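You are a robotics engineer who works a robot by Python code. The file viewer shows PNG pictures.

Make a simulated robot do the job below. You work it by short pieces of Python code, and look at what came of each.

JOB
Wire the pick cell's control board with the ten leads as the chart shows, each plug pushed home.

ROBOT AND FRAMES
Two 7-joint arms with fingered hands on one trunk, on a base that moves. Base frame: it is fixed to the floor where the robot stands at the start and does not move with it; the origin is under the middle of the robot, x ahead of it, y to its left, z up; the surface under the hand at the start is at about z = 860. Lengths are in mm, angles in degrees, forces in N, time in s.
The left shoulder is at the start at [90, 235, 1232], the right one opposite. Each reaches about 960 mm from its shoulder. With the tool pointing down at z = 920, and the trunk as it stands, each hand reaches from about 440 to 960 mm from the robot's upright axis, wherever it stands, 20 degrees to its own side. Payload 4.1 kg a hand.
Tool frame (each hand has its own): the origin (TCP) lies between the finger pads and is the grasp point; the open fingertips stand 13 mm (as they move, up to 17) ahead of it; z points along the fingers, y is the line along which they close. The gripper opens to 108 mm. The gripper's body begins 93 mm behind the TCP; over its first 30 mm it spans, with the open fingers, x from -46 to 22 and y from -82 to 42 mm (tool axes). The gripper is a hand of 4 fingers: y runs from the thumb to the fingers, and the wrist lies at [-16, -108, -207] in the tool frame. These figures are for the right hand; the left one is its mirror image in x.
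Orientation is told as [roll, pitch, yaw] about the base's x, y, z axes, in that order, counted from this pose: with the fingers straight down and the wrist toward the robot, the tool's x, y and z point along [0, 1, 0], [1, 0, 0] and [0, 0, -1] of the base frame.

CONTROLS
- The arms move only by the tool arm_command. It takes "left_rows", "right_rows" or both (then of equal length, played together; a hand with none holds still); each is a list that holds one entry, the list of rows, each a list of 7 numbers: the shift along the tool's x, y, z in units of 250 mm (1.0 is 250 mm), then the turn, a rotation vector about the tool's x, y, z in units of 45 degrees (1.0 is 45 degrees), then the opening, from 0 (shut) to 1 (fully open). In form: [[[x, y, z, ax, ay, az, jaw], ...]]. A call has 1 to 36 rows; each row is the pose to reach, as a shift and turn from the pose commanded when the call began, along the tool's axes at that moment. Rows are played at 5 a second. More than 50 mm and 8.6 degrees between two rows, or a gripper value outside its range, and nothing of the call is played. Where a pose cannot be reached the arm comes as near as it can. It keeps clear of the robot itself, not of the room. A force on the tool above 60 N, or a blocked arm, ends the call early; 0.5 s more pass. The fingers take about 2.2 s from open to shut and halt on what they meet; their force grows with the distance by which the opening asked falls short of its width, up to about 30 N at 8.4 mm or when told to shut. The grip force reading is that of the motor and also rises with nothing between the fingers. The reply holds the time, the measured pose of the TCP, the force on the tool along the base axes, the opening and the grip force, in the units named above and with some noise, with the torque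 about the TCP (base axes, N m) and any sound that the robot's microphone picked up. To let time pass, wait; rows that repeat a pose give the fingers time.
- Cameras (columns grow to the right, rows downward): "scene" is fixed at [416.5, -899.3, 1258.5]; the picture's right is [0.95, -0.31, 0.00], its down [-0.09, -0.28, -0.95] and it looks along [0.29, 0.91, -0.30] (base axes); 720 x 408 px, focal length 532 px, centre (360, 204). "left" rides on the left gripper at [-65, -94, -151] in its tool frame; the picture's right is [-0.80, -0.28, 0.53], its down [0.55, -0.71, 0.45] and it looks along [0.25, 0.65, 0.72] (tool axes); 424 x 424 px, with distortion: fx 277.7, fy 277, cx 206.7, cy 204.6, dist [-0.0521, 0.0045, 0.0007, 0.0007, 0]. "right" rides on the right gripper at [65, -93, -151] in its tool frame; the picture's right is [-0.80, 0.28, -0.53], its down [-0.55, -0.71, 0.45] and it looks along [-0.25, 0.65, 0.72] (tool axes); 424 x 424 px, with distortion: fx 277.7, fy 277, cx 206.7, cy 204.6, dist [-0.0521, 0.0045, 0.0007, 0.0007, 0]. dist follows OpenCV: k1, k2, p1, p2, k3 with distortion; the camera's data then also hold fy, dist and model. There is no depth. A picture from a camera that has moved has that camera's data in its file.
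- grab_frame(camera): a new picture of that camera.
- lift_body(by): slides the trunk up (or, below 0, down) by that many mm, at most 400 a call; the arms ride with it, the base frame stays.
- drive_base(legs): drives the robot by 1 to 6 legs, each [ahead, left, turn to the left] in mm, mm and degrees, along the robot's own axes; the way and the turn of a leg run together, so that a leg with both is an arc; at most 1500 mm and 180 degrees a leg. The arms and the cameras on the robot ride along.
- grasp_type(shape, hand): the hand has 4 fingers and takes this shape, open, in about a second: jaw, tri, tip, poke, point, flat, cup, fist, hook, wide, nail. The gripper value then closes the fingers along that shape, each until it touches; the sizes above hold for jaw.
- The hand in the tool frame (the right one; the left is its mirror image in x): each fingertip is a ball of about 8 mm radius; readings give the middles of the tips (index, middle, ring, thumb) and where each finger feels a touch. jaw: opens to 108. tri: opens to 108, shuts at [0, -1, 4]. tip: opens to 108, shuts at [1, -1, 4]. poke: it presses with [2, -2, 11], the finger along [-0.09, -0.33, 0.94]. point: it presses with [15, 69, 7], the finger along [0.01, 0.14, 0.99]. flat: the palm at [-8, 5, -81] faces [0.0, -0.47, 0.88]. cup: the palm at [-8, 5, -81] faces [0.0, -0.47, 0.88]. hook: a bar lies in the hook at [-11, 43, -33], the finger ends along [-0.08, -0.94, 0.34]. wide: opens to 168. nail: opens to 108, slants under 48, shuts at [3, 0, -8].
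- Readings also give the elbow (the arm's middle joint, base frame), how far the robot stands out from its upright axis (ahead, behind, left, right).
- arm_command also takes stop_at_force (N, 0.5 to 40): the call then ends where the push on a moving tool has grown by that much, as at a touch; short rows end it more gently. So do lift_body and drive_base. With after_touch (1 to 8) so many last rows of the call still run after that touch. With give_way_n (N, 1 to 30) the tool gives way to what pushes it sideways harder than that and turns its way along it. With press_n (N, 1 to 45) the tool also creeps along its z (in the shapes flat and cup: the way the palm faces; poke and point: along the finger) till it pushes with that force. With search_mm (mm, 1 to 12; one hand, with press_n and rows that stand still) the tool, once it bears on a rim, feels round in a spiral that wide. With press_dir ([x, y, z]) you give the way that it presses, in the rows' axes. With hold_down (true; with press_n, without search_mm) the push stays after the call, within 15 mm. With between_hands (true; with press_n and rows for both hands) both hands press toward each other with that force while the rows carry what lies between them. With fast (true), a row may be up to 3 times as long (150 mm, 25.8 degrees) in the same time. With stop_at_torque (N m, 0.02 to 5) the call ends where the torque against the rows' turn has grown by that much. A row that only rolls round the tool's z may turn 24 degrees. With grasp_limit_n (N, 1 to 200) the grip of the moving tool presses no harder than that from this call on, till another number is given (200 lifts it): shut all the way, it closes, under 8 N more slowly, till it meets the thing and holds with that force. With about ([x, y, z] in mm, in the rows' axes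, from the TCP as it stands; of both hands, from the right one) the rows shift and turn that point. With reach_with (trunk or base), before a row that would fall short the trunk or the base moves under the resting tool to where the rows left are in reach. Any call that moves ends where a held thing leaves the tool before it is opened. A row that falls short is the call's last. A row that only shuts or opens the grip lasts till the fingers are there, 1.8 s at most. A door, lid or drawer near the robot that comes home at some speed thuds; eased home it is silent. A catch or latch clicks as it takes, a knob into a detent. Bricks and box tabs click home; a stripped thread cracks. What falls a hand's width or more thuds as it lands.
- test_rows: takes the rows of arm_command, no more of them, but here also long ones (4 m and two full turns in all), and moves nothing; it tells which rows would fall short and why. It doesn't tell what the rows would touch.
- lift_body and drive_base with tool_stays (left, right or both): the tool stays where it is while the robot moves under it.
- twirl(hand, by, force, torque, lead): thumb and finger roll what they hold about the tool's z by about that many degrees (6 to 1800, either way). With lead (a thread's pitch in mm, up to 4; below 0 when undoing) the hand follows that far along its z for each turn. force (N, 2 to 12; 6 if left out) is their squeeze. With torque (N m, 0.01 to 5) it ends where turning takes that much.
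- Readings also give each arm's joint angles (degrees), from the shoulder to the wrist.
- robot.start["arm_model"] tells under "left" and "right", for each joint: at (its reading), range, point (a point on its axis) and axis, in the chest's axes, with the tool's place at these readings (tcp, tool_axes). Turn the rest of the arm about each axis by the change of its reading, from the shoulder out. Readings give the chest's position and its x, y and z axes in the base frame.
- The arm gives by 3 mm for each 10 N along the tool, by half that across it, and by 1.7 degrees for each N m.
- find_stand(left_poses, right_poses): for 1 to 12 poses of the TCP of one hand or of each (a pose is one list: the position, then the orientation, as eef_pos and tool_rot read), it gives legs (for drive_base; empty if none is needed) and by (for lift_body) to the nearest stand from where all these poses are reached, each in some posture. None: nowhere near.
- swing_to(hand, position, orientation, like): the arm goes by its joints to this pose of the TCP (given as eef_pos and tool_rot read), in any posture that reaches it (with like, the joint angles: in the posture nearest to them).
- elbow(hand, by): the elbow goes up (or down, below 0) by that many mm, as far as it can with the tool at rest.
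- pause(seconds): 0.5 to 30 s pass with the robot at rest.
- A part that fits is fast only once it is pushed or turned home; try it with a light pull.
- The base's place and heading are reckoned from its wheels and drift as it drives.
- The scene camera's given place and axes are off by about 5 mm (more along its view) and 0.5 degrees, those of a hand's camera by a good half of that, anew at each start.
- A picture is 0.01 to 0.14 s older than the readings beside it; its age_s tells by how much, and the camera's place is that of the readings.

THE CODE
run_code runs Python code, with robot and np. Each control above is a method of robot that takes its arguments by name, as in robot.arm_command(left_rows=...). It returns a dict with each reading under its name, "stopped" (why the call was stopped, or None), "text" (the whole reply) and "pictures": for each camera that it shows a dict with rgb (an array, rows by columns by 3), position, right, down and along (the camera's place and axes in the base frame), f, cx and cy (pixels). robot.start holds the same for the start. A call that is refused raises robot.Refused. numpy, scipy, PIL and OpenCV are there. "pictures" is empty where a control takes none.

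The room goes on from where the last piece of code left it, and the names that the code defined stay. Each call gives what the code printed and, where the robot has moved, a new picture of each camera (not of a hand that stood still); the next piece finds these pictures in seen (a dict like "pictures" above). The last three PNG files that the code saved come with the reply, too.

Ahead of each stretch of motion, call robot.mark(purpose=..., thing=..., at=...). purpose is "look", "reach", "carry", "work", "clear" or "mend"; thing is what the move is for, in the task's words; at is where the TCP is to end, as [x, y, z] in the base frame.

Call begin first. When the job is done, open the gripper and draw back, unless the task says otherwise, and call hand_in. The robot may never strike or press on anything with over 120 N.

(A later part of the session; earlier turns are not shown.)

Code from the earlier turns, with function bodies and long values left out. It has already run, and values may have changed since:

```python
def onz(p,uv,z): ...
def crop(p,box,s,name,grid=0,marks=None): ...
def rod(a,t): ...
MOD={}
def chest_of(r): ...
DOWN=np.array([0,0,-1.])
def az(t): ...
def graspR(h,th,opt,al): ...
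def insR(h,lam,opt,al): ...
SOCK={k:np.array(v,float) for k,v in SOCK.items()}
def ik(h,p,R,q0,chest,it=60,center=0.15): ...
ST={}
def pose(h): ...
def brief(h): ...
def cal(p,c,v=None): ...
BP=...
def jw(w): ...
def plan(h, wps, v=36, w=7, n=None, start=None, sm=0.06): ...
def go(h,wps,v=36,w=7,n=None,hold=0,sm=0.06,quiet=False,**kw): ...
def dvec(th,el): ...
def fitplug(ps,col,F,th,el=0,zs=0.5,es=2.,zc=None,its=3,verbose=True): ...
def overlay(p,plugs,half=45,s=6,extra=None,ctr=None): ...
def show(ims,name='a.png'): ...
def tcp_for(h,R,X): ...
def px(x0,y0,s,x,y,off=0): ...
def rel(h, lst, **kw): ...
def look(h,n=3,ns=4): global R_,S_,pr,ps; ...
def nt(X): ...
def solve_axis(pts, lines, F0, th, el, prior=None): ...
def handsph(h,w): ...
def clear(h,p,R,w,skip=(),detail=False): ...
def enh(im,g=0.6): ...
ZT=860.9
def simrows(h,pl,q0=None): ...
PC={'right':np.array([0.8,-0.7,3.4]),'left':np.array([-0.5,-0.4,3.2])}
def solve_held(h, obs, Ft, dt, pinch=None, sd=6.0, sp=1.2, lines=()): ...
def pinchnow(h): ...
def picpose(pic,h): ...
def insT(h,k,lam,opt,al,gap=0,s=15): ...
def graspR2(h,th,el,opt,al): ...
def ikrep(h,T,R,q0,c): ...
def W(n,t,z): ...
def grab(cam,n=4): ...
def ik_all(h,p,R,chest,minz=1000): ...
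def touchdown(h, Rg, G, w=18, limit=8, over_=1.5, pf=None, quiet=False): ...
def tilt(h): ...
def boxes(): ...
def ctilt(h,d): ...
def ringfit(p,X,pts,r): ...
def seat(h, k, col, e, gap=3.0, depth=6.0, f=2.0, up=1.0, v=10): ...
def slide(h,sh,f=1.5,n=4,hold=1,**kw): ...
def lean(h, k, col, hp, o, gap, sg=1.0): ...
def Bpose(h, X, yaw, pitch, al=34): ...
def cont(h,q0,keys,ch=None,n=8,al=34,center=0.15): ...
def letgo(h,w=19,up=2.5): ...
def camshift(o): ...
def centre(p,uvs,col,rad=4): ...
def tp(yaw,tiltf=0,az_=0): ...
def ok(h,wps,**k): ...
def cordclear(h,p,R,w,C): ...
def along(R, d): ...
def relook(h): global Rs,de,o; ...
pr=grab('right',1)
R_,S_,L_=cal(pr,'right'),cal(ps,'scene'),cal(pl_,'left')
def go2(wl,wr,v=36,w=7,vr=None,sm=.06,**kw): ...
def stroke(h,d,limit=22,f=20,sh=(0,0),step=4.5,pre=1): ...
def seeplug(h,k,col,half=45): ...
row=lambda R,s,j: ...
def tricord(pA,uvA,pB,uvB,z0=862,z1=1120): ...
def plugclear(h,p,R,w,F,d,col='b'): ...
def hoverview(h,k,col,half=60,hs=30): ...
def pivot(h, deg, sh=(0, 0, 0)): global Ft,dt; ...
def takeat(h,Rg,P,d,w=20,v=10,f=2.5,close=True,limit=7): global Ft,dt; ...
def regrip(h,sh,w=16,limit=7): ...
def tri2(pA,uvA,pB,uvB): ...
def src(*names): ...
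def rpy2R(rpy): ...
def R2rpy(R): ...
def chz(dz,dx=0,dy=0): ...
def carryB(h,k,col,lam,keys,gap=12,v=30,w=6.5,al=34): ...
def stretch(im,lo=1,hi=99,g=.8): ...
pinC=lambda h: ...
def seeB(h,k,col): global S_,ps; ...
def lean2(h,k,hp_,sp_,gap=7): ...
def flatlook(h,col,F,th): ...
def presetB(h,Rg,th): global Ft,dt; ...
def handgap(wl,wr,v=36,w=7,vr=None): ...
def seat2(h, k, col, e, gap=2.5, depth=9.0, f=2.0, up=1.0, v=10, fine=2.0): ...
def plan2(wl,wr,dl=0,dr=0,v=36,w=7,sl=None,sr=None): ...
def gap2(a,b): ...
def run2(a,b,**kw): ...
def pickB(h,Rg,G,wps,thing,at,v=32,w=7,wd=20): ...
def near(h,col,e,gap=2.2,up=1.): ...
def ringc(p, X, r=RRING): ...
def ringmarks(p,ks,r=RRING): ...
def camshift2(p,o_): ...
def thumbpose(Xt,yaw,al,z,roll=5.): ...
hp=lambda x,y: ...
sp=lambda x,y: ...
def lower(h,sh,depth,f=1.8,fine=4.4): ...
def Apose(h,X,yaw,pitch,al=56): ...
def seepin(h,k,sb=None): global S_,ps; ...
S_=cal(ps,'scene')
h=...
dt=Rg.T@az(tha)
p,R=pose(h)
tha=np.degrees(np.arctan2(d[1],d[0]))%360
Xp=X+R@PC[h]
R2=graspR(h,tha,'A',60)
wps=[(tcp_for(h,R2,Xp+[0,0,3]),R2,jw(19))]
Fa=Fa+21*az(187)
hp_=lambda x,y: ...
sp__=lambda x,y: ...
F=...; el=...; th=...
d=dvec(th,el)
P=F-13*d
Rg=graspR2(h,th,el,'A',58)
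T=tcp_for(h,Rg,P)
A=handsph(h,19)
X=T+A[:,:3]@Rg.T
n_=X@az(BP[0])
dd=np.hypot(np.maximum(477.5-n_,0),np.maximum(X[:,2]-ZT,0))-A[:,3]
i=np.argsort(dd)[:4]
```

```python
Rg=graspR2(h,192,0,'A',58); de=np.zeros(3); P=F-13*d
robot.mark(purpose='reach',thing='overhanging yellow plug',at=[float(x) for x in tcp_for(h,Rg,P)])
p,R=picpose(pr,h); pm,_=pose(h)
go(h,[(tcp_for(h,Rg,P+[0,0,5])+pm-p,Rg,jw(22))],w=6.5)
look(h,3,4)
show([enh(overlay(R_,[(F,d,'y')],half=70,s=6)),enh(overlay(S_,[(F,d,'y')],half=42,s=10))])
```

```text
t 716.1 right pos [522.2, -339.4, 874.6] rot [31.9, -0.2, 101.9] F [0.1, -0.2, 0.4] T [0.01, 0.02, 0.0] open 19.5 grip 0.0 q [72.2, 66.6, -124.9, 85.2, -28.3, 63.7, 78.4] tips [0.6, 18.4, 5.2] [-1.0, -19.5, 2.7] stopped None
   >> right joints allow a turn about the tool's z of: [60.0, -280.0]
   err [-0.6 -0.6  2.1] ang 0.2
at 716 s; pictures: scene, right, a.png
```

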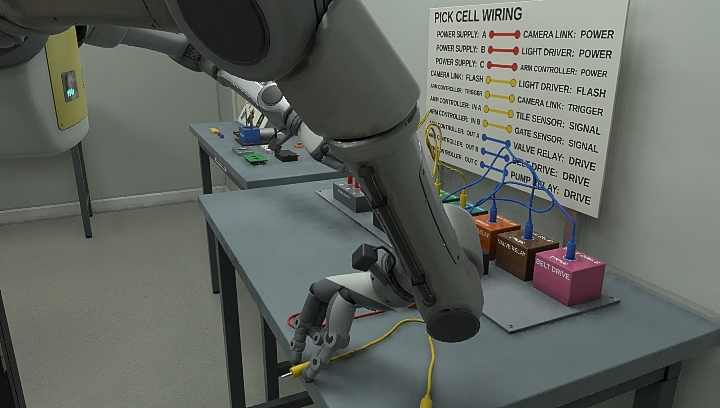

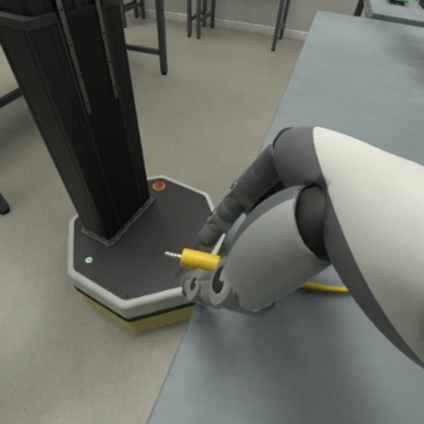

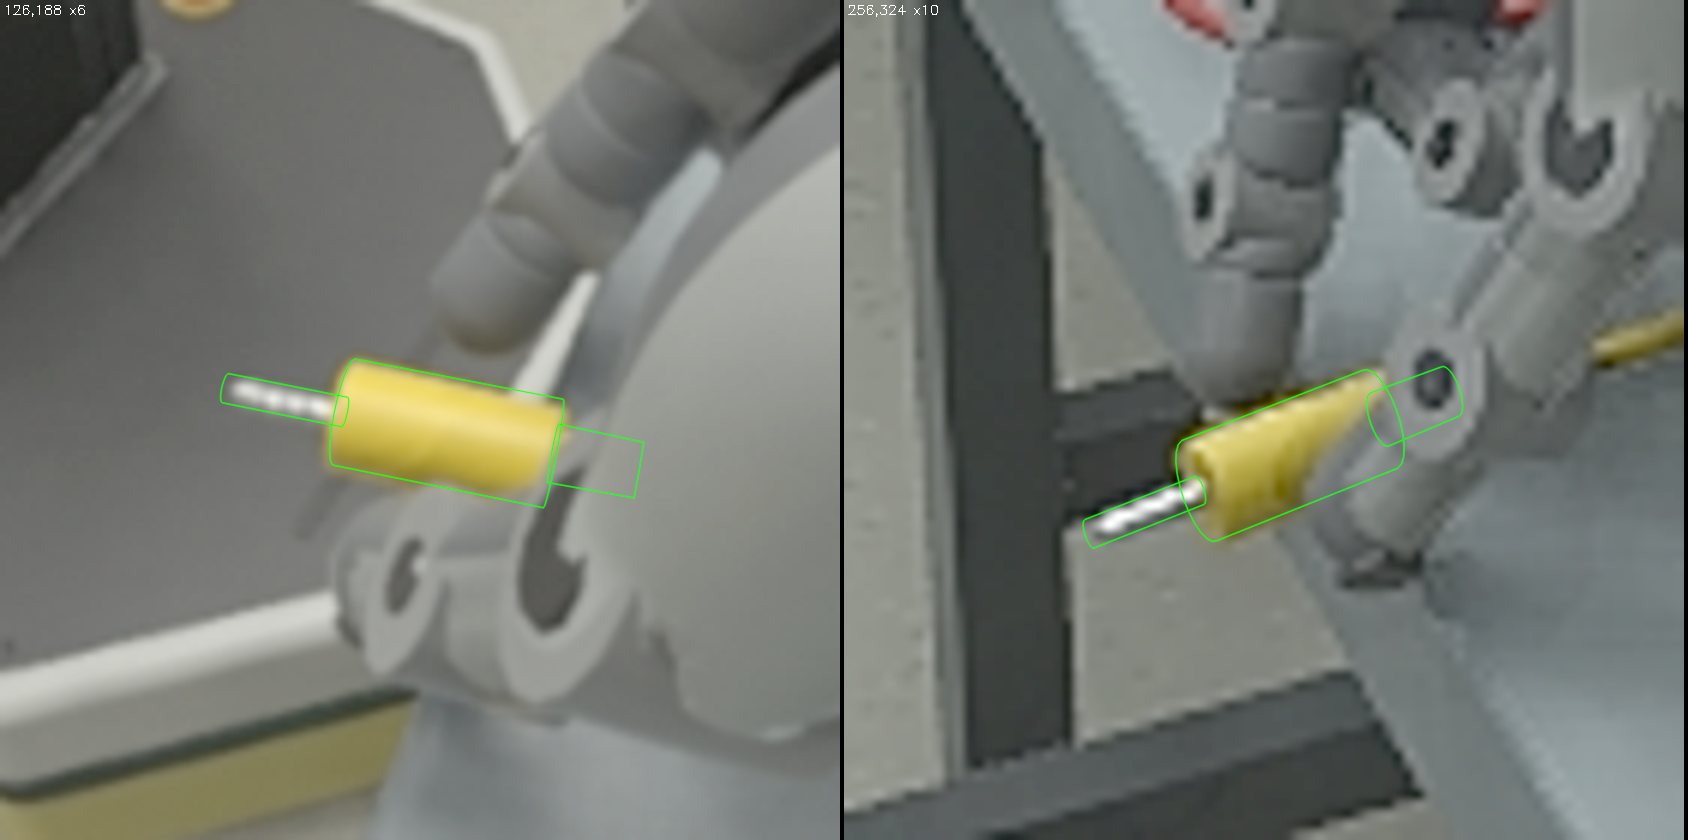

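```python
takeat(h,Rg,P-[0,0,1.3],d,w=19,v=3,f=2.5,close=True,limit=8)
look(h,3,4)
show([enh(overlay(R_,[(F,d,'y')],half=70,s=6)),enh(overlay(S_,[(F,d,'y')],half=42,s=10))])
```

```text
rel T [-0.6  0.5  0. ] [-0.7, -0.9, 0.8]  [None, None, None, [-7.8, -18.6, 4.4]]
t 718.9 right pos [521.3, -339.0, 868.3] rot [32.1, 0.4, 102.1] F [-0.3, 0.1, 0.0] T [-0.03, -0.02, 0.02] open 8.5 grip 3.8 q [71.8, 66.0, -125.0, 84.7, -28.5, 63.3, 78.6] tips [0.6, 10.8, 4.4] [0.2, -13.6, 2.7] stopped None
   >> right_touch: [[0.5, 4.6, 4.7], -, -, [1.9, -7.7, 2.9]]
   >> right joints allow a turn about the tool's z of: [60.0, -270.0]
tilt idx 3 thumb -7 mean -2 | axial 0.5 1.1 | touch dist 12.5 tips 24.5
at 719 s; pictures: scene, right, a.png
```

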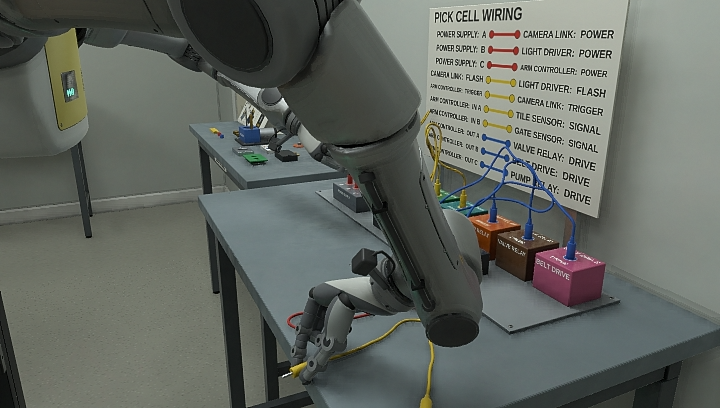

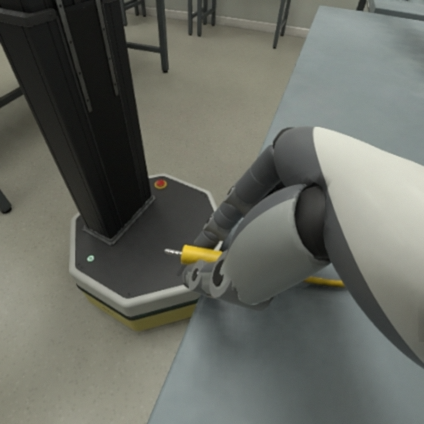

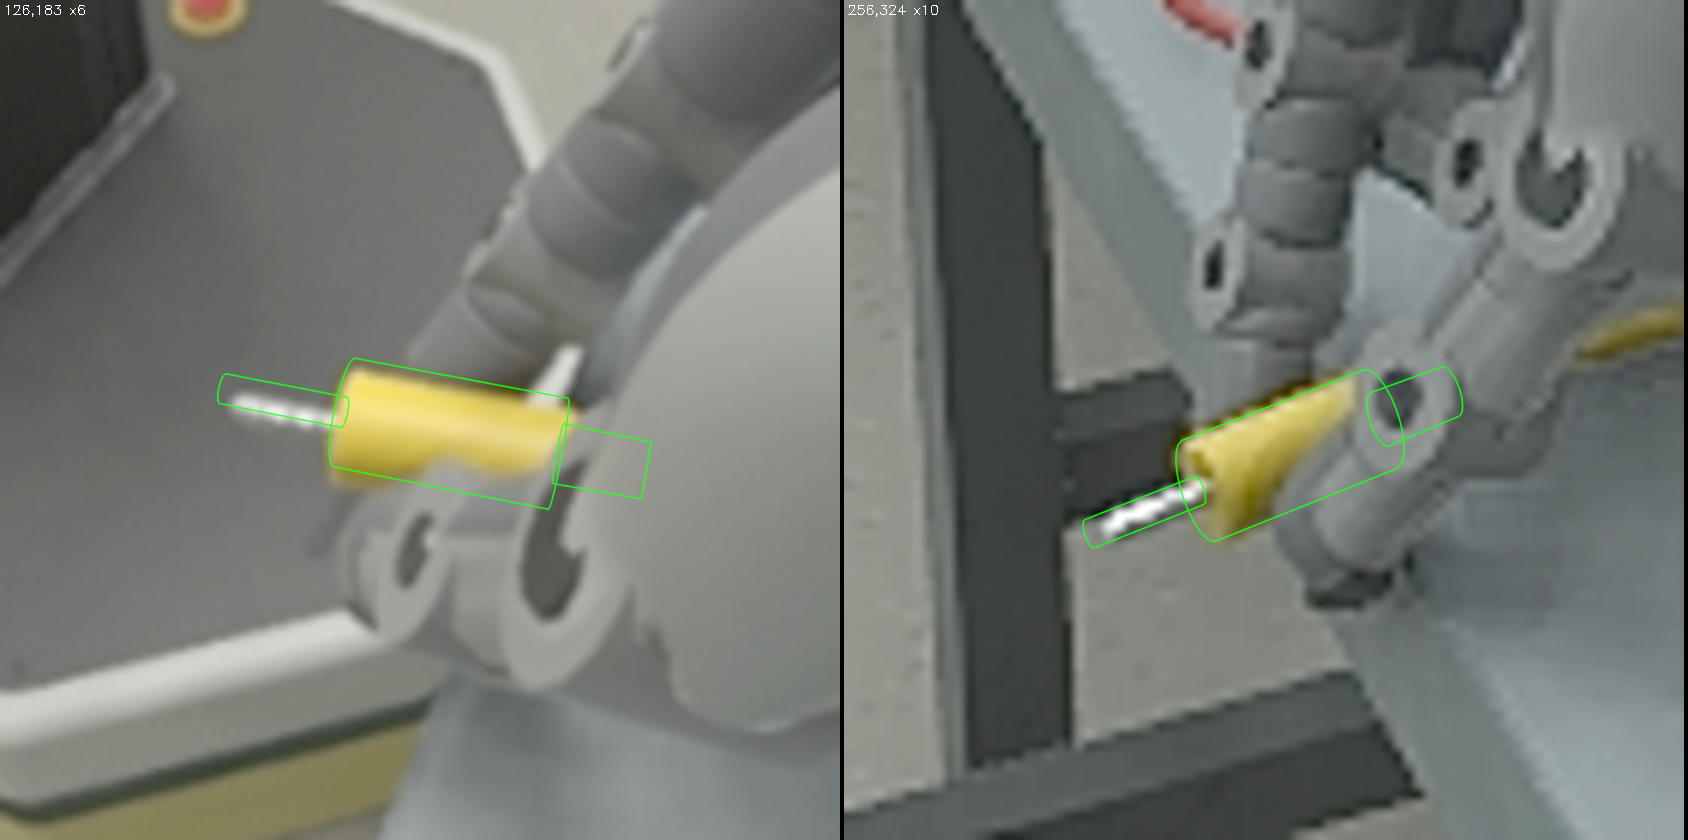

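```python
hp_=lambda x,y:px(126,183,6,x,y); PP=picpose(pr,h); Ft=PP[1].T@(F-PP[0])
Ft,dt=solve_held(h,[(R_,PP,14.7,hp_(224,404),.5),(R_,PP,0,hp_(341,428),.4),(R_,PP,-25,hp_(563,467),.7)],Ft,dt,pinch=pinchnow(h))
print('s',(pinchnow(h)-Ft)@dt); HELD={'right':(Ft.copy(),dt.copy())}
ch=chest_of(ST)
for hh,kk,lams in [('right','AT',[140,155,170,185,200]),('left','AT',[150,170,190]),('left','CT',[170,185,200]),('right','CT',[170,185,200])]:
  for lam in lams:
    T,Ri=insT(hh,kk,lam,'A',58,gap=0,s=13); r=ik_all(hh,T,Ri,ch)[:1]; print(hh,kk,lam,clear(hh,T,Ri,18,skip=('ctrl' if kk=='AT' else 'C',),detail=True),r and r[0][:2])
```

```text
F [11.6 -2.7 10.5] d [82.9 -7.4 55.4] dang [0.4 0.3] sd [0.4 0.6 1.  3.  1.9] res [-0.7  0.2  1.2 -0.2 -1.2  0.1  0.1  0.  -0.2 -0.2  0.2  0.1  0.2 -0.1]
s -12.431033715606114
right AT 140 (17.7, 'plugAIA', [1.0, -24.0, 5.0]) (37, [68, 14, -100, 84, 1, -78, 45])
right AT 155 (12.6, 'plugAIA', [1.0, -24.0, 5.0]) (44, [66, 21, -99, 89, -8, -64, 40])
right AT 170 (9.4, 'plugAIA', [1.0, -24.0, 5.0]) (50, [57, 27, -89, 91, -15, -46, 26])
right AT 185 (8.6, 'plugAIA', [1.0, -24.0, 5.0]) (55, [56, 32, -86, 89, -15, -26, 18])
right AT 200 (3.8, 'plugAIA', [0.0, -21.0, -18.0]) (57, [56, 34, -85, 86, -10, -6, 7])
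left AT 150 (14.6, 'plugAIA', [-1.0, 22.0, 5.0]) (66, [43, 43, -62, 76, -46, 30, 27])
left AT 170 (10.2, 'plugAIA', [-1.0, 22.0, 5.0]) (56, [52, 47, -81, 88, -51, -3, 50])
left AT 190 (3.6, 'plugAIA', [-4.0, 27.0, -14.0]) (46, [63, 44, -101, 97, -26, -39, 46])
left CT 170 (0.3, 'cordPB', [3.0, -50.0, -139.0]) (70, [47, 51, -68, 72, -25, 20, 20])
left CT 185 (7.3, 'plugCF', [-0.0, -20.0, -11.0]) (67, [49, 52, -72, 77, -46, 1, 50])
left CT 200 (8.6, 'plugCF', [-1.0, -24.0, 5.0]) (57, [53, 51, -83, 87, -19, -26, 34])
right CT 170 (-4.8, 'archY', [-28.0, 29.0, -38.0]) (27, [71, 4, -95, 54, -3, -33, 32])
right CT 185 (2.3, 'archY', [-28.0, 29.0, -38.0]) (32, [75, 9, -101, 51, -26, -11, 56])
right CT 200 (9.5, 'archY', [-28.0, 29.0, -38.0]) (34, [69, 11, -87, 59, 38, -4, -29])
at 719 s; pictures: none, as the robot has not moved
```

```python
p,R=pose(h)
wps=[(p+[2,0,20],R,0.)]+[Apose(h,X,y,pt,58)+(0.,) for X,y,pt in [((560,-365,980),190,22),((610,-365,1130),186,48),((620,-310,1245),180,58),((610,-190,1255),172,58),((590,-85,1235),168,56)]]
pl=plan(h,wps,v=30,w=6.5); print(len(pl)); simrows(h,pl); print(ok(h,wps,v=30,w=6.5)); print(handgap([pose('left')+(None,)],wps,v=30,w=6.5))
for X in [(690,-90,980),(700,-60,1000),(660,-60,1000)]:
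  for lam in [140,155,170]:
    Rl=insR('left',lam,'A',56); T=tcp_for('left',Rl,X); r=ik_all('left',T,Rl,ch)[:1]; print(X,lam,r and r[0][:2],gap2([(T,Rl,0)],[pl[-1]]))
```

```text
24
sim: q [132, 72, -115, 129, -82, 28, 170] worst 24 minmarg 2 arm 127 maxstep 11 elbow [ 405. -465. 1566.]
24 rows: every row is in reach
True
[401, 401, 407, 416, 426, 432, 435, 440, 444, 447, 447, 444, 440, 436, 428, 411, 389, 365, 342, 317, 293, 269, 252, 246]
(690, -90, 980) 140 (48, [59, 41, -79, 96, -65, 16, 59]) [140]
(690, -90, 980) 155 (37, [75, 40, -106, 107, -35, -20, 47]) [122]
(690, -90, 980) 170 (30, [76, 36, -109, 114, -20, -43, 42]) [107]
(700, -60, 1000) 140 (47, [57, 44, -75, 97, -63, 21, 57]) [135]
(700, -60, 1000) 155 (37, [80, 45, -109, 107, -48, -16, 64]) [127]
(700, -60, 1000) 170 (28, [78, 41, -109, 116, -21, -40, 43]) [110]
(660, -60, 1000) 140 (40, [60, 47, -81, 104, -69, 14, 65]) [129]
(660, -60, 1000) 155 (29, [81, 45, -113, 115, -41, -24, 56]) [123]
(660, -60, 1000) 170 (21, [76, 41, -110, 123, -21, -47, 40]) [117]
at 719 s; pictures: scene
```

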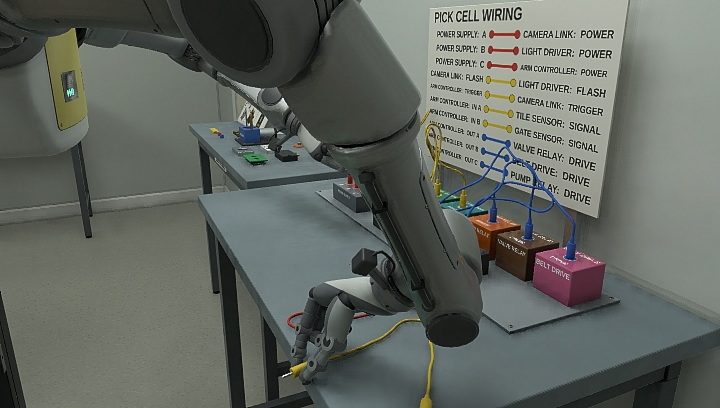

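```python
for pt in [58,72,86]:
  for X,y in [((640,-340,1210),186),((640,-340,1210),200),((630,-90,1215),168),((630,-90,1215),185)]:
    T,Rr=Apose(h,X,y,pt,58); r=ik_all(h,T,Rr,ch)[:2]; print(pt,X,y,[(a,b,int(c[2])) for a,b,c in r])
print(MOD['right']['rg'].T)
```

```text
58 (640, -340, 1210) 186 [(35, [54, 102, -54, 109, -42, 55, 85], 1395), (35, [58, 102, -59, 109, -41, 54, 84], 1401)]
58 (640, -340, 1210) 200 [(41, [56, 97, -55, 103, -38, 66, 72], 1382), (41, [58, 98, -58, 103, -38, 65, 71], 1385)]
58 (630, -90, 1215) 168 []
58 (630, -90, 1215) 185 [(24, [98, 75, -85, 120, -71, 38, 139], 1445), (24, [104, 75, -93, 120, -68, 35, 137], 1464)]
72 (640, -340, 1210) 186 [(26, [32, 110, -42, 118, -29, 35, 63], 1425), (25, [45, 110, -54, 119, -29, 35, 63], 1425)]
72 (640, -340, 1210) 200 [(33, [36, 105, -43, 111, -27, 51, 52], 1397), (33, [42, 105, -50, 111, -26, 50, 51], 1402)]
72 (630, -90, 1215) 168 [(10, [133, 66, -114, 134, -123, 33, -150], 1579), (6, [59, 47, -22, 133, -118, 91, 166], 1215)]
72 (630, -90, 1215) 185 [(16, [83, 75, -64, 128, -96, 43, 153], 1394), (15, [95, 77, -79, 129, -95, 35, 154], 1437)]
86 (640, -340, 1210) 186 [(25, [-18, 96, 14, 119, -44, 31, 64], 1337), (14, [78, 115, -97, 130, -9, 19, 28], 1427)]
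86 (640, -340, 1210) 200 [(23, [83, 112, -103, 121, -8, 37, 20], 1422), (23, [26, 114, -47, 121, 1, 37, 14], 1440)]
86 (630, -90, 1215) 168 [(2, [51, 38, -16, 142, -133, 99, 156], 1148)]
86 (630, -90, 1215) 185 [(8, [50, 57, -22, 136, -115, 68, 146], 1209), (3, [122, 75, -107, 141, -142, 29, -159], 1529)]
[[ -66.  -23. -147.    2. -164. -115. -172.]
 [ 170.  147.  147.  144.  164.  115.  172.]]
at 719 s; pictures: none, as the robot has not moved
```

```python
for pt in [58,72]:
  for X,y in [((670,-260,1215),185),((670,-260,1215),200),((690,-200,1215),185),((690,-200,1215),200),((700,-260,1215),192)]:
    T,Rr=Apose(h,X,y,pt,58); r=ik_all(h,T,Rr,ch)[:1]; print(pt,X,y,[(a,b,int(c[2])) for a,b,c in r])
for X in [(725,-250,945),(745,-190,945)]:
  for lam in [120,135,150]:
    Rl=insR('left',lam,'A',56); T=tcp_for('left',Rl,X); r=ik_all('left',T,Rl,ch)[:1]; print(X,lam,r and r[0],clear('left',T,Rl,22,detail=True))
```

```text
58 (670, -260, 1215) 185 [(34, [72, 91, -66, 110, -52, 51, 101], 1389)]
58 (670, -260, 1215) 200 [(40, [69, 88, -63, 104, -45, 61, 84], 1374)]
58 (690, -200, 1215) 185 [(35, [81, 83, -74, 109, -57, 47, 111], 1396)]
58 (690, -200, 1215) 200 [(41, [76, 80, -69, 103, -49, 57, 91], 1375)]
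58 (700, -260, 1215) 192 [(43, [72, 86, -66, 101, -48, 57, 91], 1376)]
72 (670, -260, 1215) 185 [(26, [63, 97, -61, 118, -55, 36, 95], 1389)]
72 (670, -260, 1215) 200 [(32, [56, 93, -54, 112, -42, 47, 72], 1365)]
72 (690, -200, 1215) 185 [(27, [78, 88, -72, 117, -66, 34, 110], 1394)]
72 (690, -200, 1215) 200 [(33, [67, 85, -62, 111, -50, 44, 83], 1361)]
72 (700, -260, 1215) 192 [(34, [62, 91, -59, 110, -49, 42, 82], 1368)]
(725, -250, 945) 120 (38, [74, 15, -101, 65, -3, 31, 4], array([ 583.,  223., 1195.])) (68.5, 'cordAIB', [16.0, -108.0, -207.0])
(725, -250, 945) 135 (42, [74, 19, -98, 87, 45, 0, -38], array([ 584.,  246., 1200.])) (74.8, 'table', [-1.0, -20.0, 2.0])
(725, -250, 945) 150 (40, [67, 17, -94, 85, -1, -14, 8], array([ 568.,  247., 1156.])) (74.8, 'table', [-1.0, -20.0, 2.0])
(745, -190, 945) 120 (45, [73, 22, -101, 67, -4, 35, 3], array([ 583.,  269., 1200.])) (48.5, 'cordAIA', [16.0, -108.0, -207.0])
(745, -190, 945) 135 (48, [71, 25, -98, 81, 0, 12, 3], array([ 577.,  294., 1192.])) (57.2, 'ctrl', [-1.0, -26.0, 5.0])
(745, -190, 945) 150 (48, [66, 25, -93, 89, -1, -10, 5], array([ 565.,  300., 1161.])) (60.7, 'ctrl', [-1.0, -26.0, 5.0])
at 719 s; pictures: none, as the robot has not moved
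```

```python
p,R=pose('right')
wr=[(p+[2,0,20],R,0.)]+[Apose('right',X,y,pt,58)+(0.,) for X,y,pt in [((570,-365,980),192,24),((635,-365,1125),194,48),((672,-330,1218),194,58),((685,-240,1220),194,58)]]
Rl=insR('left',150,'A',56); wl=[(np.array([690,40,990.]),insR('left',158,'A',56),jw(24)),(tcp_for('left',Rl,[650,-165,975]),Rl,jw(24))]
a,b=plan2(wl,wr,dl=8,v=28,w=6); print(len(a),min(gap2(a,b)),min(clear('left',x,y,24) for x,y,j in a)); simrows('right',b); simrows('left',a)
robot.mark(purpose='carry',thing='last yellow lead, so that its other plug hangs for the left hand',at=[float(x) for x in wr[-1][0]])
run2(a,b); ctilt('right',dt)
```

```text
22 178 76.9
sim: q [102, 88, -105, 107, -34, 47, 81] worst 0 minmarg 22 arm 126 maxstep 4 elbow [ 369. -562. 1448.]
sim: q [85, 28, -115, 104, -41, -25, 64] worst 0 minmarg 32 arm 189 maxstep 5 elbow [ 596.  290. 1286.]
22 rows every row is in reach
   !! heard: thud
t 722.6 left pos [679.4, -7.8, 988.6] rot [55.9, 0.0, -113.7] F [0.0, -0.1, 0.2] T [-0.01, 0.03, -0.02] open 23.7 grip 0.0 q [76.3, 51.6, -109.4, 112.0, -52.8, -17.4, 64.0] tips [-0.3, 19.3, 4.3] [0.3, -20.3, 2.9] stopped stopped in row 17 (right hand): the held thing left the tool; the commanded pose is now the measured one
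   >> left joints allow a turn about the tool's z of: [60.0, -190.0]
   >> right joints allow a turn about the tool's z of: [60.0, -270.0]
   >> heard: thud
   >> stopped in row 17 (right hand): the held thing left the tool; the commanded pose is now the measured one
t 722.6 right pos [662.9, -332.7, 1202.3] rot [-24.2, 0.3, 104.0] F [-0.2, 0.2, -0.3] T [-0.02, -0.02, 0.01] open 0.0 grip 2.6 q [96.1, 98.0, -103.8, 104.6, -32.6, 55.5, 70.1] tips [2.2, 5.9, 5.0] [1.4, -8.9, 3.9] stopped stopped in row 17 (right hand): the held thing left the tool; the commanded pose is now the measured one
   >> left joints allow a turn about the tool's z of: [60.0, -190.0]
   >> right joints allow a turn about the tool's z of: [60.0, -270.0]
   >> heard: thud
   >> stopped in row 17 (right hand): the held thing left the tool; the commanded pose is now the measured one
no touch pair None
at 723 s; pictures: scene, right, left
```

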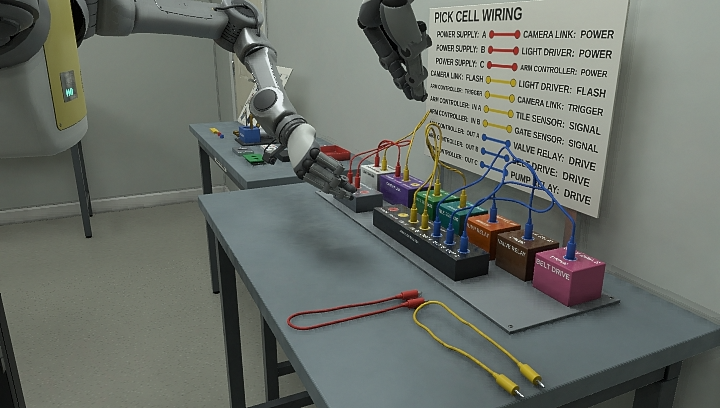

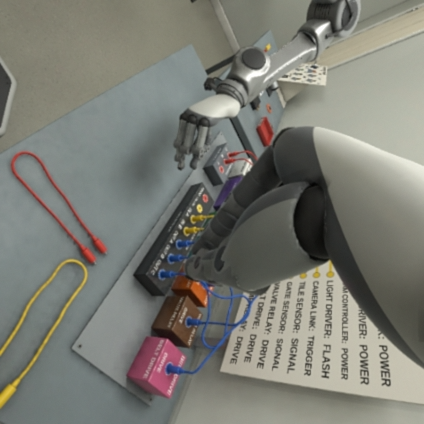

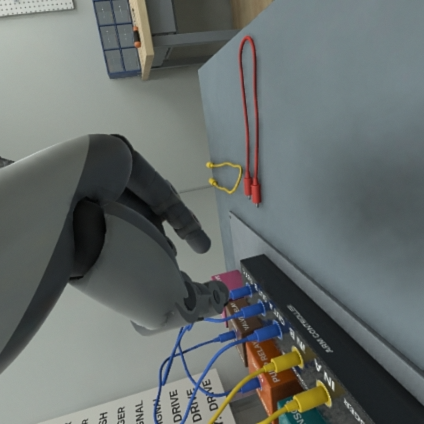

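```python
ps=grab('scene',8); S_=cal(ps,'scene')
show([enh(crop(S_,(470,345,570,408),12,'c.png',grid=10))])
print(onz(S_,np.array([[499,376.],[514,389],[523,396],[524,367],[537,380],[543,387],[420,303],[415,320],[440,303]]),ZT+6.3))
print(ST['text'] if 'text' in ST else '')
```

```text
[[ 745.7 -425.6  867.2]
 [ 749.1 -452.6  867.2]
 [ 751.8 -466.6  867.2]
 [ 785.2 -419.   867.2]
 [ 784.8 -446.2  867.2]
 [ 783.5 -459.6  867.2]
 [ 728.7 -228.4  867.2]
 [ 701.2 -273.1  867.2]
 [ 758.  -237.6  867.2]]
at 723 s; pictures: c.png, a.png
```

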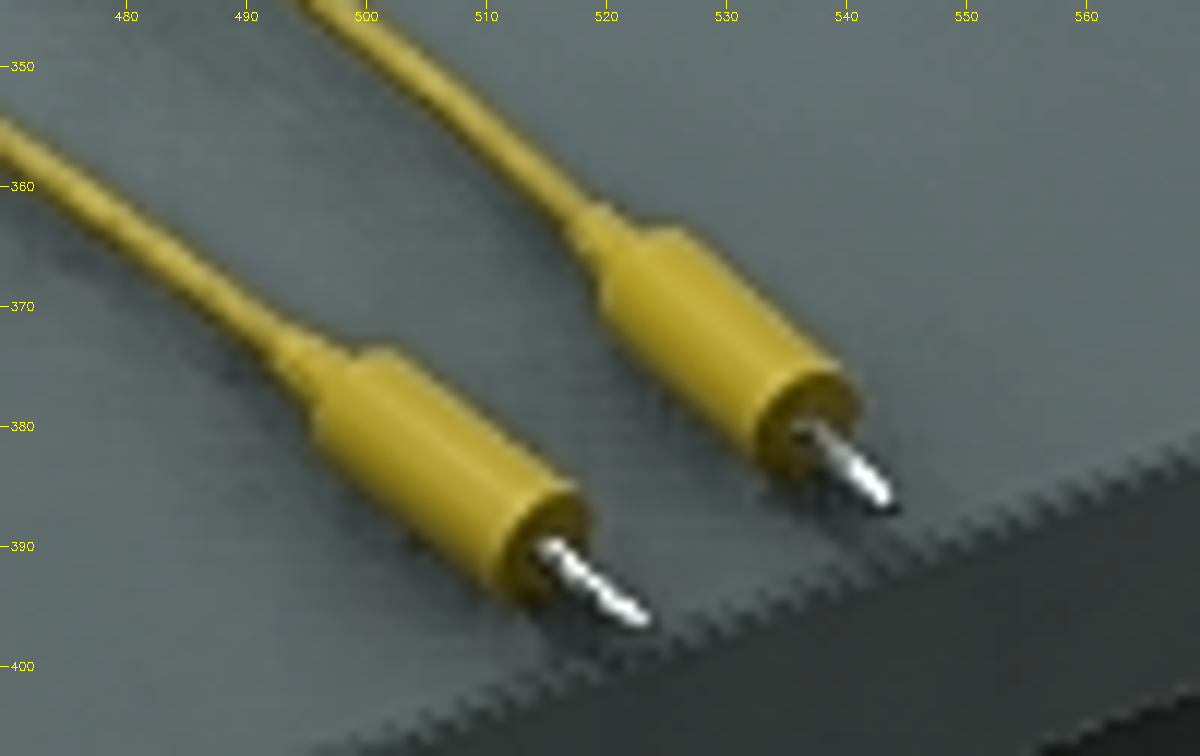

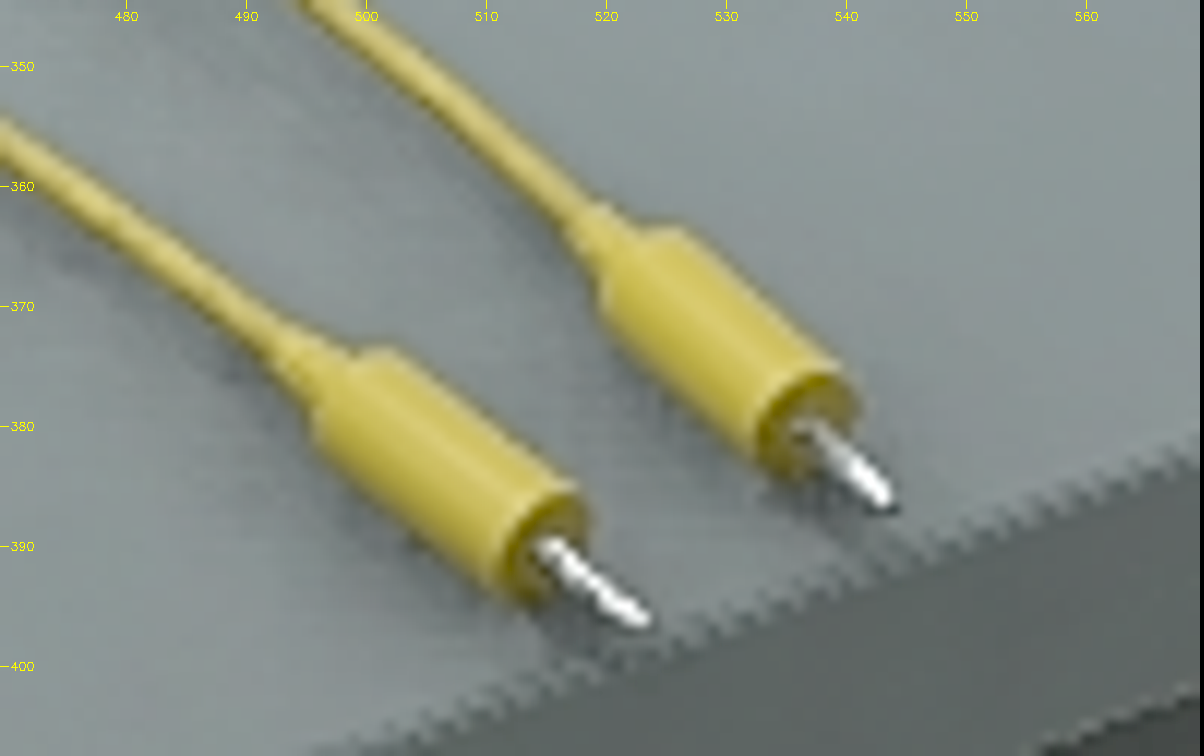

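```python
Fa,tha,_=fitplug([S_],'y',np.array([749,-452,867.2]),278,zs=.2,es=.3); Fb,thb,_=fitplug([S_],'y',np.array([784.8,-446,867.2]),267,zs=.2,es=.3)
E=onz(S_,np.array([px(470,345,12,x,y) for x,y in [(310,756),(760,600),(1200,440)]]),ZT); print(E,[nt(x) for x in E],nt(Fa),nt(Fb))
ch=chest_of(ST)
for nm,FF,tt_ in [('a',Fa,tha),('b',Fb,thb)]:
    for opt,al in [('B',34),('A',58),('A',75),('A',88)]:
        Rg=graspR('right',tt_,opt,al); T=tcp_for('right',Rg,FF-15*az(tt_)+[0,0,3]); r=ik_all('right',T,Rg,ch)[:2]; print(nm,opt,al,clear('right',T,Rg,19,detail=True),[(a,b,int(c[2])) for a,b,c in r])
print(ST['right_joint angles'])
```

```text
plug F [ 748.4 -454.1  867.2] th 281.5 el 0.1 dr [-0.1] rms 0.13
plug F [ 784.1 -445.2  867.2] th 272.2 el 0.1 dr [-0.1] rms 0.13
[[ 715.8 -467.6  860.9]
 [ 769.6 -460.9  860.9]
 [ 826.8 -452.8  860.9]] [array([ 647.5, -558.4,  860.9]), array([ 701.7, -558.9,  860.9]), array([ 759.5, -558.4,  860.9])] [ 681.6 -549.4  867.2] [ 718.1 -545.3  867.2]
a B 34 (0.3, 'table', [1.0, -18.0, 2.0]) [(39, [20, 48, -51, 98, -19, -76, 32], 1050), (35, [35, 58, -75, 100, -10, -80, 49], 1126)]
a A 58 (1.0, 'table', [1.0, -18.0, 2.0]) [(18, [73, 38, -110, 40, -87, 97, 16], 1231), (18, [73, 38, -109, 40, -88, 97, 16], 1230)]
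a A 75 (1.1, 'table', [1.0, -18.0, 2.0]) [(19, [72, 43, -106, 38, -79, 96, 1], 1236), (19, [72, 43, -106, 38, -79, 96, 1], 1236)]
a A 88 (1.1, 'table', [1.0, -18.0, 2.0]) [(17, [70, 43, -104, 31, -72, 98, -13], 1227), (16, [70, 43, -103, 31, -72, 99, -13], 1226)]
b B 34 (0.3, 'table', [1.0, -18.0, 2.0]) [(33, [26, 39, -48, 87, -18, -82, 30], 1029), (31, [56, 53, -99, 93, 8, -84, 65], 1185)]
b A 58 (1.0, 'table', [1.0, -18.0, 2.0]) [(8, [68, 25, -93, 30, 85, -107, -153], 1174), (8, [67, 25, -92, 30, 85, -107, -153], 1173)]
b A 75 (1.1, 'table', [1.0, -18.0, 2.0]) [(9, [68, 31, -85, 32, 91, -106, -163], 1191), (9, [67, 31, -84, 32, 90, -106, -163], 1190)]
b A 88 (1.1, 'table', [1.0, -18.0, 2.0]) []
[96.1, 98.0, -103.8, 104.6, -32.6, 55.5, 70.1]
at 723 s; pictures: none, as the robot has not moved
```

```python
h='right'; Rg=graspR(h,280,'A',58); G=Fa-14*az(tha)+[0,0,4]; Th=tcp_for(h,Rg,G+[0,0,24])
p,R=pose(h)
wps=[(np.array([715,-400,1010.]),graspR(h,245,'A',80),jw(19)),(Th,Rg,jw(19))]
pl=plan(h,wps,v=34,w=7); print(len(pl)); print([clear(h,a,b,20,('table',),True)[:2] for a,b,j in pl]); q=simrows(h,pl); print(ok(h,wps,v=34,w=7))
Re=graspR(h,278,'A',58); Te=tcp_for(h,Re,W(683,-567,865)); print(Te,ikrep(h,Te,Re,q,ch))
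print(ok(h,wps+[(Te,Re,0.)],v=34,w=7))
C=np.array([Fb+14*az(thb),Fb-25*az(thb)]); print('other',cordclear(h,tcp_for(h,Rg,G),Rg,18,C)[0]-4.1)
```

```text
17
[(311.5, 'cordAOC'), (303.1, 'cordAOC'), (293.5, 'cordAOC'), (285.7, 'cordAOC'), (270.8, 'board'), (249.6, 'board'), (228.7, 'board'), (208.3, 'board'), (188.8, 'board'), (171.0, 'board'), (155.4, 'board'), (141.5, 'board'), (129.2, 'board'), (115.5, 'cordBD'), (99.1, 'cordBD'), (91.0, 'cordBD'), (89.3, 'cordBD')]
sim: q [81, 37, -129, 43, -70, 92, 16] worst 0 minmarg 16 arm 45 maxstep 6 elbow [ 577. -359. 1272.]
17 rows: every row is in reach
True
[ 751.1 -469.   867.5] e 0/0 mg 16 q [70, 37, -105, 30, -91, 99, 10] elb [ 561. -368. 1209.] arm 14
19 rows: every row is in reach
True
other 4.700000000000001
at 723 s; pictures: scene
```

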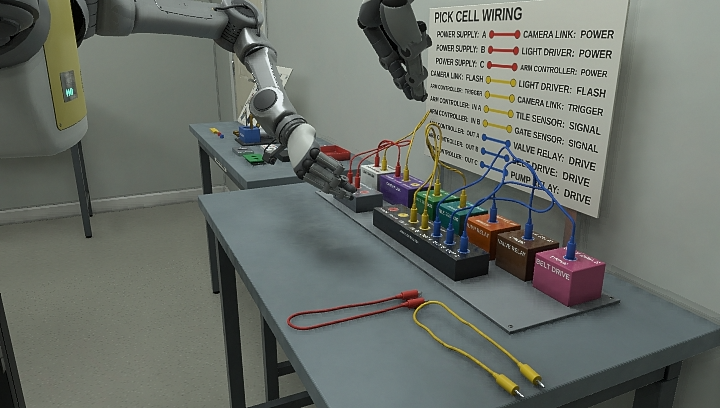

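```python
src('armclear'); q2,e,er,pts=ik(h,Te,Re,q,ch); print(np.array(pts).round()); print([nt(x).round() for x in pts[4:]]); print({a:np.round(b) for a,b in boxes().items() if a in ('B','V','plugBD','cordBD','cordAOC','cordAOB','ctrl','plugAOC')}); print(SOCK['BD'])
```

```text
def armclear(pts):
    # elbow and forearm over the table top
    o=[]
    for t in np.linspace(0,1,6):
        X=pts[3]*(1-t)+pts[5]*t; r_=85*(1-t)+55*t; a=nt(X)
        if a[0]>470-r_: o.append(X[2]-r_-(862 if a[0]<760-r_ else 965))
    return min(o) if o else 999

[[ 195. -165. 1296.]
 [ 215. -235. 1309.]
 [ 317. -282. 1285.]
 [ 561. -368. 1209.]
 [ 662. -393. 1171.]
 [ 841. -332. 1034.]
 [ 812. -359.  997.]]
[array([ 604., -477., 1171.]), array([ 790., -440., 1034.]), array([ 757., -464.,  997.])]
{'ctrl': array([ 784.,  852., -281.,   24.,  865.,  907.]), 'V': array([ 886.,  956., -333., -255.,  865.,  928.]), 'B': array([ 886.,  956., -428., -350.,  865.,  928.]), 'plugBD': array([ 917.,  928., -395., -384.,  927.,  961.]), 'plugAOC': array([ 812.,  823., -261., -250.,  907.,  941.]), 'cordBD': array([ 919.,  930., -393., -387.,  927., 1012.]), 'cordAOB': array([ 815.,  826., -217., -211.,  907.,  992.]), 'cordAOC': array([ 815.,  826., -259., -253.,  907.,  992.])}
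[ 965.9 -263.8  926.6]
at 723 s; pictures: none, as the robot has not moved
```

```python
robot.mark(purpose='mend',thing='fallen yellow plug',at=[float(x) for x in Th])
go(h,wps,v=34,w=7)
look(h,3,4); Fb2,thb2,_=fitplug([R_],'y',Fb,thb,zs=.3,es=.5); sh=Fb2-Fb; print(sh)
ed=[W(n_,-558.6,ZT) for n_ in range(650,750,10)]
show([enh(overlay(R_,[(Fa+sh,az(tha),'y'),(Fb2,az(thb2),'y')],half=70,s=6,extra=ed))])
```

```text
t 726.7 right pos [744.5, -437.7, 895.3] rot [31.9, -0.2, -170.0] F [-0.6, 0.7, 0.0] T [-0.02, 0.0, 0.04] open 20.9 grip 0.1 q [81.3, 38.7, -127.4, 46.2, -71.2, 92.0, 17.4] tips [0.7, 16.7, 5.1] [-0.9, -17.9, 2.6] stopped None
   >> right joints allow a turn about the tool's z of: [130.0, -210.0]
   err [ 0.   0.4 -2.4] ang 0.2
plug F [ 784.1 -447.4  867.2] th 271.2 el -0.6 dr [0.4] rms 0.08
[ 0.  -2.2 -0. ]
at 727 s; pictures: scene, right, a.png
```

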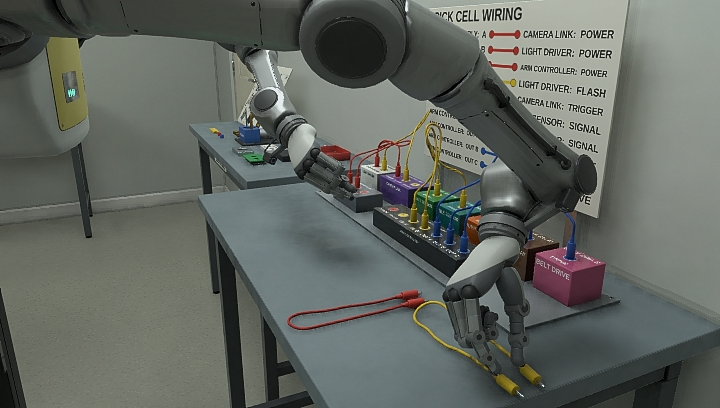

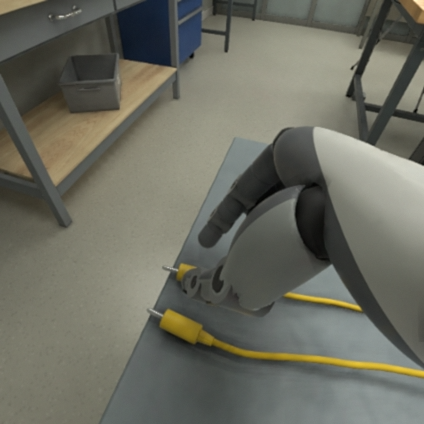

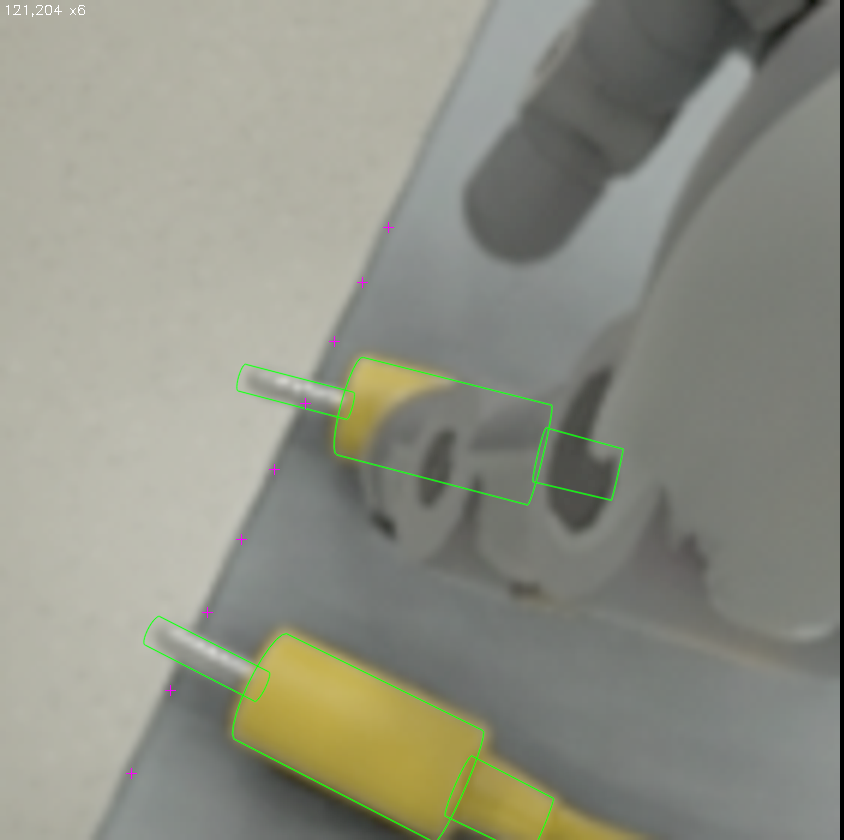

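```python
Fa=Fa+sh; Rg=graspR(h,280,'A',58); G=Fa-14*az(tha); G[2]=870.8; dt=Rg.T@az(tha)
touchdown(h,Rg,G,w=18,limit=5,pf=2.); tl=ctilt(h,dt)
if tl is not None:
    rel(h,[(x*az(278)+[0,0,.4],0.) for x in (6,16,26,31,31)]); ctilt(h,dt); rel(h,[([0,0,0],jw(19))]); brief(h)
    Fa=Fa+31*az(278)
look(h,3,4)
show([enh(overlay(R_,[(Fa,az(tha),'y')],half=70,s=6,extra=ed)),enh(crop(S_,(490,350,570,408),10,'c.png'))])
```

```text
down [-0.7  1.2  1.7] [0.2, 0.9, 0.8] stop [None, None, None, [-6.4, -18.8, 11.3]]
t 731.1 right pos [745.6, -439.4, 873.1] rot [31.9, -0.1, -170.0] F [0.0, -0.1, 0.7] T [-0.01, 0.0, 0.01] open 8.0 grip 2.8 q [78.6, 36.7, -127.2, 42.0, -71.2, 91.3, 16.1] tips [0.8, 10.0, 4.2] [0.1, -12.9, 3.1] stopped None
   >> right_touch: [[0.0, 5.4, 5.4], -, -, [-0.8, -7.6, 4.3]]
   >> right joints allow a turn about the tool's z of: [130.0, -210.0]
moved [-0.2 -0.1 -0.1]
contact vec idx [-0.8 -4.6  1.2] thumb [-0.9  5.3  1.2] touch dist 13.1 tips 22.9
tilt idx 17 thumb 16 mean 17 | axial 0.1 -0.3 | touch dist 13.1 tips 22.9
tilt idx 14 thumb 20 mean 17 | axial 0.3 -0.4 | touch dist 11.9 tips 22.5
t 734.0 right pos [748.9, -470.5, 873.6] rot [31.9, -0.1, -170.0] F [0.2, 0.5, -0.4] T [0.0, 0.02, -0.05] open 18.0 grip 0.0 q [76.4, 38.1, -124.8, 38.0, -74.2, 91.7, 12.1] tips [0.5, 16.9, 5.1] [-0.9, -18.0, 3.2] stopped None
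   >> right joints allow a turn about the tool's z of: [130.0, -210.0]
at 734 s; pictures: scene, right, c.png, a.png
```

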